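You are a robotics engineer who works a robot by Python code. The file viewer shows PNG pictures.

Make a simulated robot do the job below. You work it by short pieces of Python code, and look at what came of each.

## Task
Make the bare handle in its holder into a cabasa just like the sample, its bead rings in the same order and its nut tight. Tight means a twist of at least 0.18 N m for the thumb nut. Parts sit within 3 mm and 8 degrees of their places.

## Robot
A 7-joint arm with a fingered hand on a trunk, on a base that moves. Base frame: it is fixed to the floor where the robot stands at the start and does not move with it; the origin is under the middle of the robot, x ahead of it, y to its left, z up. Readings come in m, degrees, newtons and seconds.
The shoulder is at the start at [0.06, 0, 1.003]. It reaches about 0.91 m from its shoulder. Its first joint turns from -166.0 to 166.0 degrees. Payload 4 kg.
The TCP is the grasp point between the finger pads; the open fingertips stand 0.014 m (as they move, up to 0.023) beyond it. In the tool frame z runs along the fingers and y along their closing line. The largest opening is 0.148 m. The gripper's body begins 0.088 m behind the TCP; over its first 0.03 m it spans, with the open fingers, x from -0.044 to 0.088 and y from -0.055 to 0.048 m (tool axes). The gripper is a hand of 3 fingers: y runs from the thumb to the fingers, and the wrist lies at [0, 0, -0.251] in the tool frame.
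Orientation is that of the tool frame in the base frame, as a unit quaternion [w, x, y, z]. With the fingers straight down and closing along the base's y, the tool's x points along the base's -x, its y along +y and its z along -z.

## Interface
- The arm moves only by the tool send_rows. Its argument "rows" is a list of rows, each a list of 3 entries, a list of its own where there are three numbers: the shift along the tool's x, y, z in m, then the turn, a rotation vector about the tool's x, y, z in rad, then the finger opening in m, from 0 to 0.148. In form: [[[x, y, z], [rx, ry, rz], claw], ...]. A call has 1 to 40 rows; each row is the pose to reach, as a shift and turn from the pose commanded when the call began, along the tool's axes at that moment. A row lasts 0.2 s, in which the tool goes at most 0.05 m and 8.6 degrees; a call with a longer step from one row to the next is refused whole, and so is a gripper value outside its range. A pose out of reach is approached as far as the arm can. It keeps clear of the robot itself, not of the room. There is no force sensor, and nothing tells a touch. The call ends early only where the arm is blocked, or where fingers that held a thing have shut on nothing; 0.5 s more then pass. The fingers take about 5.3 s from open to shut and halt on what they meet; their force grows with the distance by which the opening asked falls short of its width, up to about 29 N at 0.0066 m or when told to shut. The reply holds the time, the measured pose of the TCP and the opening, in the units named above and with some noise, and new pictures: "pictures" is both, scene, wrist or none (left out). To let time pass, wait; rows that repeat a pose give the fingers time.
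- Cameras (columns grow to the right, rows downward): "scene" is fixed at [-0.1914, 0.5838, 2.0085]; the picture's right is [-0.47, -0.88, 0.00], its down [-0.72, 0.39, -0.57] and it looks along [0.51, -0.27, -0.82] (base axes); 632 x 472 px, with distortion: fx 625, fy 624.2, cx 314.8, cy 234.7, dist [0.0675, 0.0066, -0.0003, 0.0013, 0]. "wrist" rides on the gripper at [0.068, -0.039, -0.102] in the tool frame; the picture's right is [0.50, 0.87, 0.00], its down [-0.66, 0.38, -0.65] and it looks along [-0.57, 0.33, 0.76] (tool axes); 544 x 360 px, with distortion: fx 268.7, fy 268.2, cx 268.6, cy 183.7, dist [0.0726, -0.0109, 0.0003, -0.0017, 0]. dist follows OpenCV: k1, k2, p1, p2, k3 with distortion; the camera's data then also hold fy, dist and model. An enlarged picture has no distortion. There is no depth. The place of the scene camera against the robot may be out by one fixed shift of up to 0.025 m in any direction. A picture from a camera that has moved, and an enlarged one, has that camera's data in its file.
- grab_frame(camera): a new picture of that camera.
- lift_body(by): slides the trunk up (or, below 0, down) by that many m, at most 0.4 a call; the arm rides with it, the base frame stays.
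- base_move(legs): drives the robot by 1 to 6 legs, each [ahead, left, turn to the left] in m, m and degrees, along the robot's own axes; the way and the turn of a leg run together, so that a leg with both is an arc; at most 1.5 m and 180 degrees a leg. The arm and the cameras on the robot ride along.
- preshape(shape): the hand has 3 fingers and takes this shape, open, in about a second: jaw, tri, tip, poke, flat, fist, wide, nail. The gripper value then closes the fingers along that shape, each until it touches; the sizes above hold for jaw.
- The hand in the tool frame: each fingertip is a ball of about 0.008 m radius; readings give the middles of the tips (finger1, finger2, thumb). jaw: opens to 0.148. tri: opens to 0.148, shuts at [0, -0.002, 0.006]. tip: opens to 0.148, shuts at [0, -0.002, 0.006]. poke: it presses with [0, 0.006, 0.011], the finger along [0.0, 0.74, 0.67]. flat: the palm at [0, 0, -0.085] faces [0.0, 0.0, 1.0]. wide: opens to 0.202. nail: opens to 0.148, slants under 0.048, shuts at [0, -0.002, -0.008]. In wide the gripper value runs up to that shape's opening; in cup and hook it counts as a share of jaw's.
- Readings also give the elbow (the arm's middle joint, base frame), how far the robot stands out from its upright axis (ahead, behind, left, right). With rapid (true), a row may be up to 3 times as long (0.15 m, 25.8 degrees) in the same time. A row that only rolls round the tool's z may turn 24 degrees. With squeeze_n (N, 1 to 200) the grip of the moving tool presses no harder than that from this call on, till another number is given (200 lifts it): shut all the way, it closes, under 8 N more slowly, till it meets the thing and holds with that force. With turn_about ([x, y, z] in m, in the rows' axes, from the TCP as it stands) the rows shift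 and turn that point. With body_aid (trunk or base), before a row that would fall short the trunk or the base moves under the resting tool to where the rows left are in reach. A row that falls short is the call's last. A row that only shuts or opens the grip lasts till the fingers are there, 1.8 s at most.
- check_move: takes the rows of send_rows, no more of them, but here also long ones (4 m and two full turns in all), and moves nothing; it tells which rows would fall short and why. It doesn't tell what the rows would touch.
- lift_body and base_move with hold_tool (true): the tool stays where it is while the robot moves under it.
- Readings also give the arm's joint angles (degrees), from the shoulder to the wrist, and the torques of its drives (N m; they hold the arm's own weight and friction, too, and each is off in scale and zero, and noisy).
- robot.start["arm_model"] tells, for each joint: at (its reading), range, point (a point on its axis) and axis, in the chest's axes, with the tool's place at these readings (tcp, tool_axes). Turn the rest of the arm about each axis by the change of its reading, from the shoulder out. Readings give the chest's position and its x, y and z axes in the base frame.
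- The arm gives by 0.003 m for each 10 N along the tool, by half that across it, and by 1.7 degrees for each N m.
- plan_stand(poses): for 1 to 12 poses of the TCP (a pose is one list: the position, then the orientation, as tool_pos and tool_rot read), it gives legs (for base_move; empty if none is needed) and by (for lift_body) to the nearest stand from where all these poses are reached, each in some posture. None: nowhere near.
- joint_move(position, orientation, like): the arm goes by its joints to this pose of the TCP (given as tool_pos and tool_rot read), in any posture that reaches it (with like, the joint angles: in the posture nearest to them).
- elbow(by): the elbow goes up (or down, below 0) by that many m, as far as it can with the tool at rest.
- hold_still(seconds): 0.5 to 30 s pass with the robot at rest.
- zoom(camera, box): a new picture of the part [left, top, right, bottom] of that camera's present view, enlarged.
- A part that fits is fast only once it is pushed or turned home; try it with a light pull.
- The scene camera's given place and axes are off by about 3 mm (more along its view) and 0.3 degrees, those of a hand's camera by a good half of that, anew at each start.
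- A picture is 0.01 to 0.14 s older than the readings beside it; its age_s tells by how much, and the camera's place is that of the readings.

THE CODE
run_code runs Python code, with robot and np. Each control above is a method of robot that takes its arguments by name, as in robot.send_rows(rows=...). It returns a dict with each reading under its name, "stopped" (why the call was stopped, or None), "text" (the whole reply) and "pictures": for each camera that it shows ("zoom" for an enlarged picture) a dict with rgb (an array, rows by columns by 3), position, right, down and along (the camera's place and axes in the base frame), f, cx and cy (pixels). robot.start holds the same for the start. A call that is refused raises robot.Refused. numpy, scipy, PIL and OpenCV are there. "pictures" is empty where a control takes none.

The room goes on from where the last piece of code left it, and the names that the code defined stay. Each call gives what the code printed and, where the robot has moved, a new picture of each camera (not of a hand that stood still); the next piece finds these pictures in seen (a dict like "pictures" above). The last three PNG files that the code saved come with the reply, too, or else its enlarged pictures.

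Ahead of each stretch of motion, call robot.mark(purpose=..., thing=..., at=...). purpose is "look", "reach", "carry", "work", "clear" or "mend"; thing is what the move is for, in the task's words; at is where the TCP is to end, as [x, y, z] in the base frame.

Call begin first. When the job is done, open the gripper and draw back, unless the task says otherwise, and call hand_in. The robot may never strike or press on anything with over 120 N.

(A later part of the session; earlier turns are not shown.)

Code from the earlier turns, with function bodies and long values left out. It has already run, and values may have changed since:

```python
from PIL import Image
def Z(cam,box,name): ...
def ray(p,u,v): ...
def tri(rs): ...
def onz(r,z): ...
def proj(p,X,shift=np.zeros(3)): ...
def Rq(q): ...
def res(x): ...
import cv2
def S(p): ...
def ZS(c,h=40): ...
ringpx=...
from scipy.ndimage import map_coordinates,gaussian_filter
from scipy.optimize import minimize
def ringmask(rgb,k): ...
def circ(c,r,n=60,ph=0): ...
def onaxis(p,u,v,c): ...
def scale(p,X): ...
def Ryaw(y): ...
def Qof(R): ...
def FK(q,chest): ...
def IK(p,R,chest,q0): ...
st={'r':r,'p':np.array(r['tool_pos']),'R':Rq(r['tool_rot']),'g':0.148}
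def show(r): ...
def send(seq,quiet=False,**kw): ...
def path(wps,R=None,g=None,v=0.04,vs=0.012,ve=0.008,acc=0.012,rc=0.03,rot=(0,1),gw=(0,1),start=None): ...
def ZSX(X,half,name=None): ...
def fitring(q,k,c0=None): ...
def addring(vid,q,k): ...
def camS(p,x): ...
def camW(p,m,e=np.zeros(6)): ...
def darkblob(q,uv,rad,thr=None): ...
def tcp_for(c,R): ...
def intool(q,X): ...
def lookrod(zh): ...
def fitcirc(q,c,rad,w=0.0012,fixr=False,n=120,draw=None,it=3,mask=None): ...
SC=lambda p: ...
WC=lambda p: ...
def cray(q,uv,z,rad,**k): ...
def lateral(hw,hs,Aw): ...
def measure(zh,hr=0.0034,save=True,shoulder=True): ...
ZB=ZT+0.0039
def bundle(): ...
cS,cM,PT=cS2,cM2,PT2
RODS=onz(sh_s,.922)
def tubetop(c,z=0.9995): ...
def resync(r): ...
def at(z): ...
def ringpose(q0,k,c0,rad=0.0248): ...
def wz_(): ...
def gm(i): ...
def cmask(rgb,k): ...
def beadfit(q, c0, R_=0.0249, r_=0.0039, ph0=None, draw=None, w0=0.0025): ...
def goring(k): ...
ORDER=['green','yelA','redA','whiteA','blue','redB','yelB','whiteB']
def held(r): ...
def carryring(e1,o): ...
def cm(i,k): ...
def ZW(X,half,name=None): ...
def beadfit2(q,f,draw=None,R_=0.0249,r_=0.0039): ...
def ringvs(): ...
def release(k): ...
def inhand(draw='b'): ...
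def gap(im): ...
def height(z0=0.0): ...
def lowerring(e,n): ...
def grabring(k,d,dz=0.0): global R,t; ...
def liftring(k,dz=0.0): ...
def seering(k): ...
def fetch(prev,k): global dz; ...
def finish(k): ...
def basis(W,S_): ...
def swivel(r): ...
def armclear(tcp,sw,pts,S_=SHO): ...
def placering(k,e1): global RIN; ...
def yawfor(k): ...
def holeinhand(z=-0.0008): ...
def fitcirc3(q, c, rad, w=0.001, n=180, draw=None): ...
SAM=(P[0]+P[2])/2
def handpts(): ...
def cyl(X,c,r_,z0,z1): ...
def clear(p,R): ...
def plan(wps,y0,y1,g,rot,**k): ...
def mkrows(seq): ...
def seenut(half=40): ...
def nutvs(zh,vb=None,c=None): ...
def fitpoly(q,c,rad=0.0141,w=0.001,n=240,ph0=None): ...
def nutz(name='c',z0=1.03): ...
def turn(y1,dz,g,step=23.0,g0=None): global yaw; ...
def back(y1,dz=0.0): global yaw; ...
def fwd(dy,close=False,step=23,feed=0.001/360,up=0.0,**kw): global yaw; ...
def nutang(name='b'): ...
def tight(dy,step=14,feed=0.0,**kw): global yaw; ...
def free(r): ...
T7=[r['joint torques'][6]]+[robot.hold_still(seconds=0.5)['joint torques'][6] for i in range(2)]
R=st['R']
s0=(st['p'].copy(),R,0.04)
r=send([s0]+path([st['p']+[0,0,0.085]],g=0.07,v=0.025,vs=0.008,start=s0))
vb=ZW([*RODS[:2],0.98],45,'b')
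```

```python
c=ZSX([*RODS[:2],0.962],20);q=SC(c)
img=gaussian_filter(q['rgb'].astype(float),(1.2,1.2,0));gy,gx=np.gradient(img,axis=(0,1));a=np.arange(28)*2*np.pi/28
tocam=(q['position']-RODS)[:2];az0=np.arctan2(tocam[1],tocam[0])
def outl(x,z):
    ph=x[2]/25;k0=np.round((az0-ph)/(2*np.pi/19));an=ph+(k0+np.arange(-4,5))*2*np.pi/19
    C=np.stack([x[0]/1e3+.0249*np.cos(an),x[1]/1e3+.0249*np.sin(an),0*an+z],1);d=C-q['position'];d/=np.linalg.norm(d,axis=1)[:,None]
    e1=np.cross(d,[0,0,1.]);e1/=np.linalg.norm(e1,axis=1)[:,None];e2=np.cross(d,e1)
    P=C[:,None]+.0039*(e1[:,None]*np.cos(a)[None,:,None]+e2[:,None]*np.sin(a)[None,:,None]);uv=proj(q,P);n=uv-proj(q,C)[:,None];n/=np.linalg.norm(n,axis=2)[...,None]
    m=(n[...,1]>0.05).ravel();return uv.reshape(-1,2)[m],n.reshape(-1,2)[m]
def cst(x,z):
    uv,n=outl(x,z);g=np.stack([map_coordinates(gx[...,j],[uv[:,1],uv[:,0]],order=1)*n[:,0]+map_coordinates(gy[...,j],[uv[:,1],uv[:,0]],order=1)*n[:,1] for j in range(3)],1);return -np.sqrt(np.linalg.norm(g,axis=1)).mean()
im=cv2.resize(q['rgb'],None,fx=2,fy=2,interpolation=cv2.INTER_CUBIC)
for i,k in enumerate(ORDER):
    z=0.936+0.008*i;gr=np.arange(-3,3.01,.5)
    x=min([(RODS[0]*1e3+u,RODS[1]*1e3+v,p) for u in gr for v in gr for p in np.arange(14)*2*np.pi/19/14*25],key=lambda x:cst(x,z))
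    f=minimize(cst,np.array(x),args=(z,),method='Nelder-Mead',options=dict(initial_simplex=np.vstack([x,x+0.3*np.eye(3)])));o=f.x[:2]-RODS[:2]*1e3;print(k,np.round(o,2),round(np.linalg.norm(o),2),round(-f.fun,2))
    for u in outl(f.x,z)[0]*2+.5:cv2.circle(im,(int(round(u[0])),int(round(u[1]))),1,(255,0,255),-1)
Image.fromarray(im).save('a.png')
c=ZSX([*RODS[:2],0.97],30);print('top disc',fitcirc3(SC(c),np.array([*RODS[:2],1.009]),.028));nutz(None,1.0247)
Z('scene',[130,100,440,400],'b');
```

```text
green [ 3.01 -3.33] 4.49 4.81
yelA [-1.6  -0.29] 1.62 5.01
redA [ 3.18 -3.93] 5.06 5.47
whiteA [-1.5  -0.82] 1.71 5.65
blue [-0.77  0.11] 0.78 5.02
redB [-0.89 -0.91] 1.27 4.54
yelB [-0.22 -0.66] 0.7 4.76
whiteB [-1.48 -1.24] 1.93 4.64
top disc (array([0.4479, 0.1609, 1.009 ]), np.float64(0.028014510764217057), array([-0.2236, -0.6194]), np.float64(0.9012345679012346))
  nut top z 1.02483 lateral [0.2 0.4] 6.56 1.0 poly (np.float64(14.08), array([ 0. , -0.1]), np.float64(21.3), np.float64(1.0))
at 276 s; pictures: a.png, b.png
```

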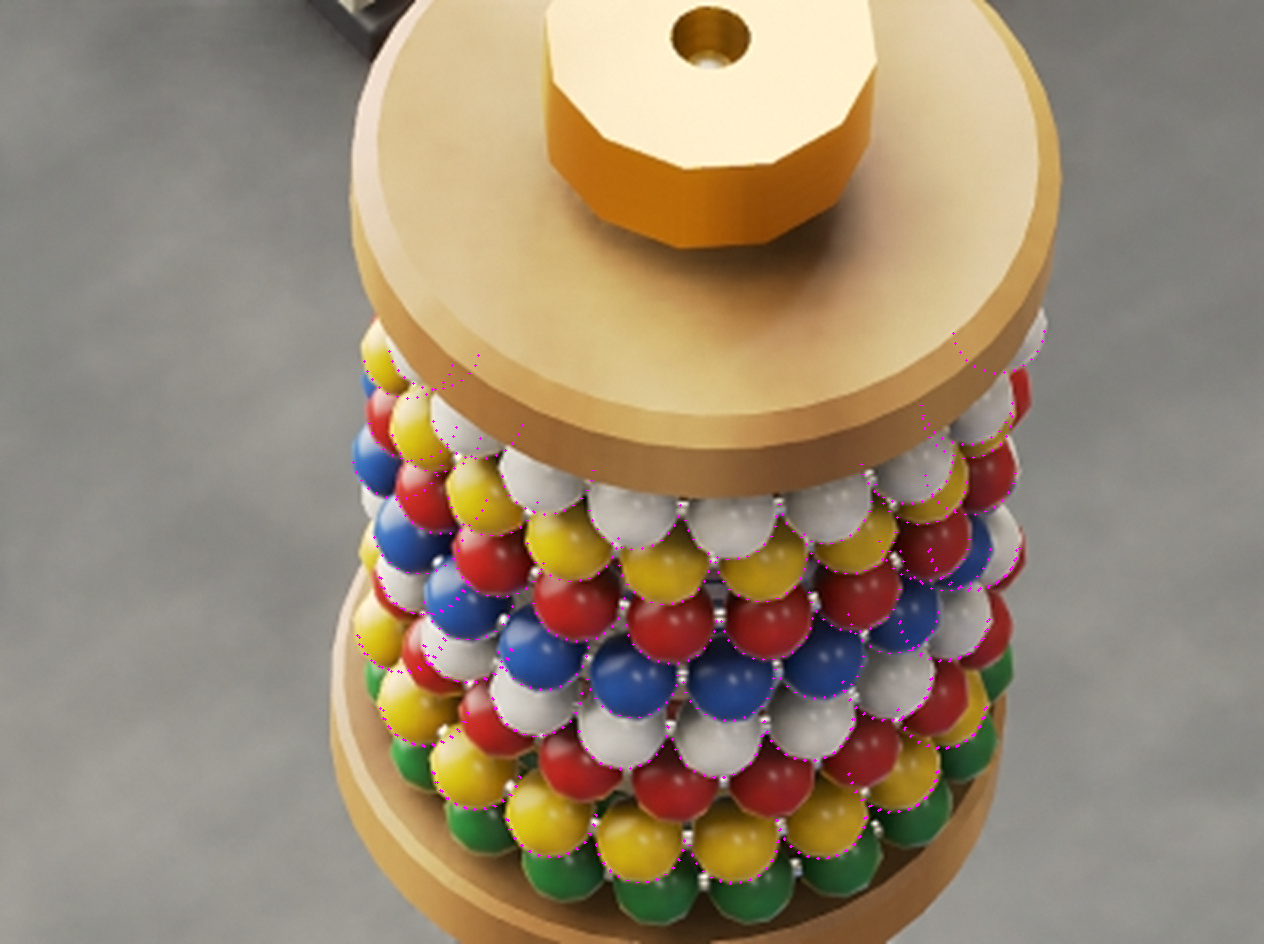

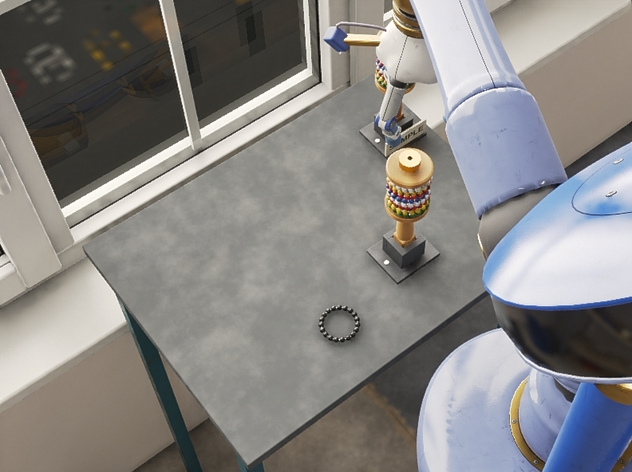

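```python
im=cv2.resize(q['rgb'],None,fx=2,fy=2,interpolation=cv2.INTER_CUBIC)
for i,k,uv in ((0,'green',(657,884)),(2,'redA',(673,781))):
    z=0.936+0.008*i;b=onz(ray(q,uv[0]/2,uv[1]/2),z);cands=[]
    for an in az0+np.radians(np.arange(-15,15,.5)):
        cands.append(((b[0]-.0249*np.cos(an))*1e3,(b[1]-.0249*np.sin(an))*1e3,an*25))
    x=min(cands,key=lambda x:cst(x,z));f=minimize(cst,np.array(x),args=(z,),method='Nelder-Mead',options=dict(initial_simplex=np.vstack([x,x+0.2*np.eye(3)])));o=f.x[:2]-RODS[:2]*1e3;print(k,np.round(o,2),round(np.linalg.norm(o),2),round(-f.fun,2))
    for u in outl(f.x,z)[0]*2+.5:cv2.circle(im,(int(round(u[0])),int(round(u[1]))),1,(255,255,255),-1)
Image.fromarray(im[450:,300:1100]).save('a.png')
k='black';qb=SC(ZS(ringpx[k],24));print('black',fitring(qb,k,np.array([*PT[k][:2],ZB]))[0]-PT[k])
ZW([*SAM[:2],0.96],50,'b');
```

```text
green [-1.   -1.87] 2.12 3.55
redA [-1.23 -1.8 ] 2.17 4.13
black [-0.0001 -0.0001  0.0003]
at 276 s; pictures: a.png, b.png
```

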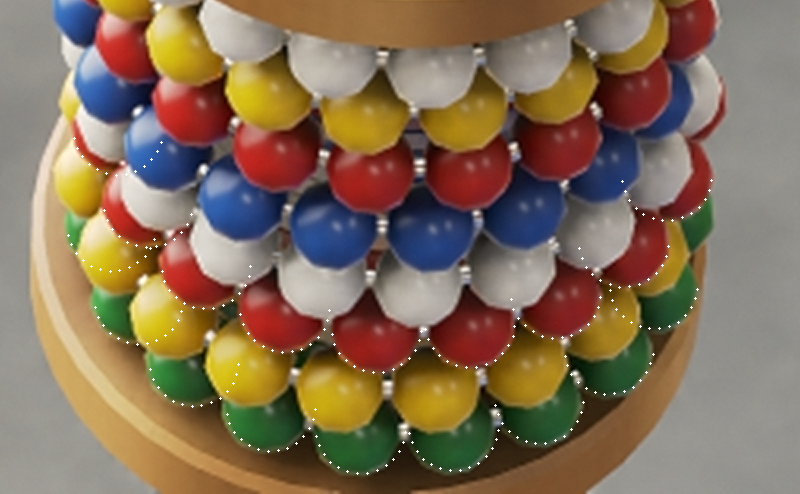

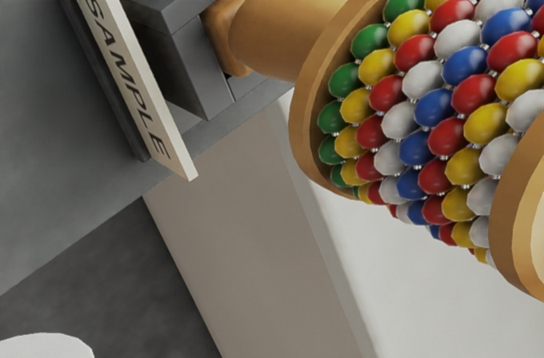

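Request:
hand_in()

```text
Handed in.
```

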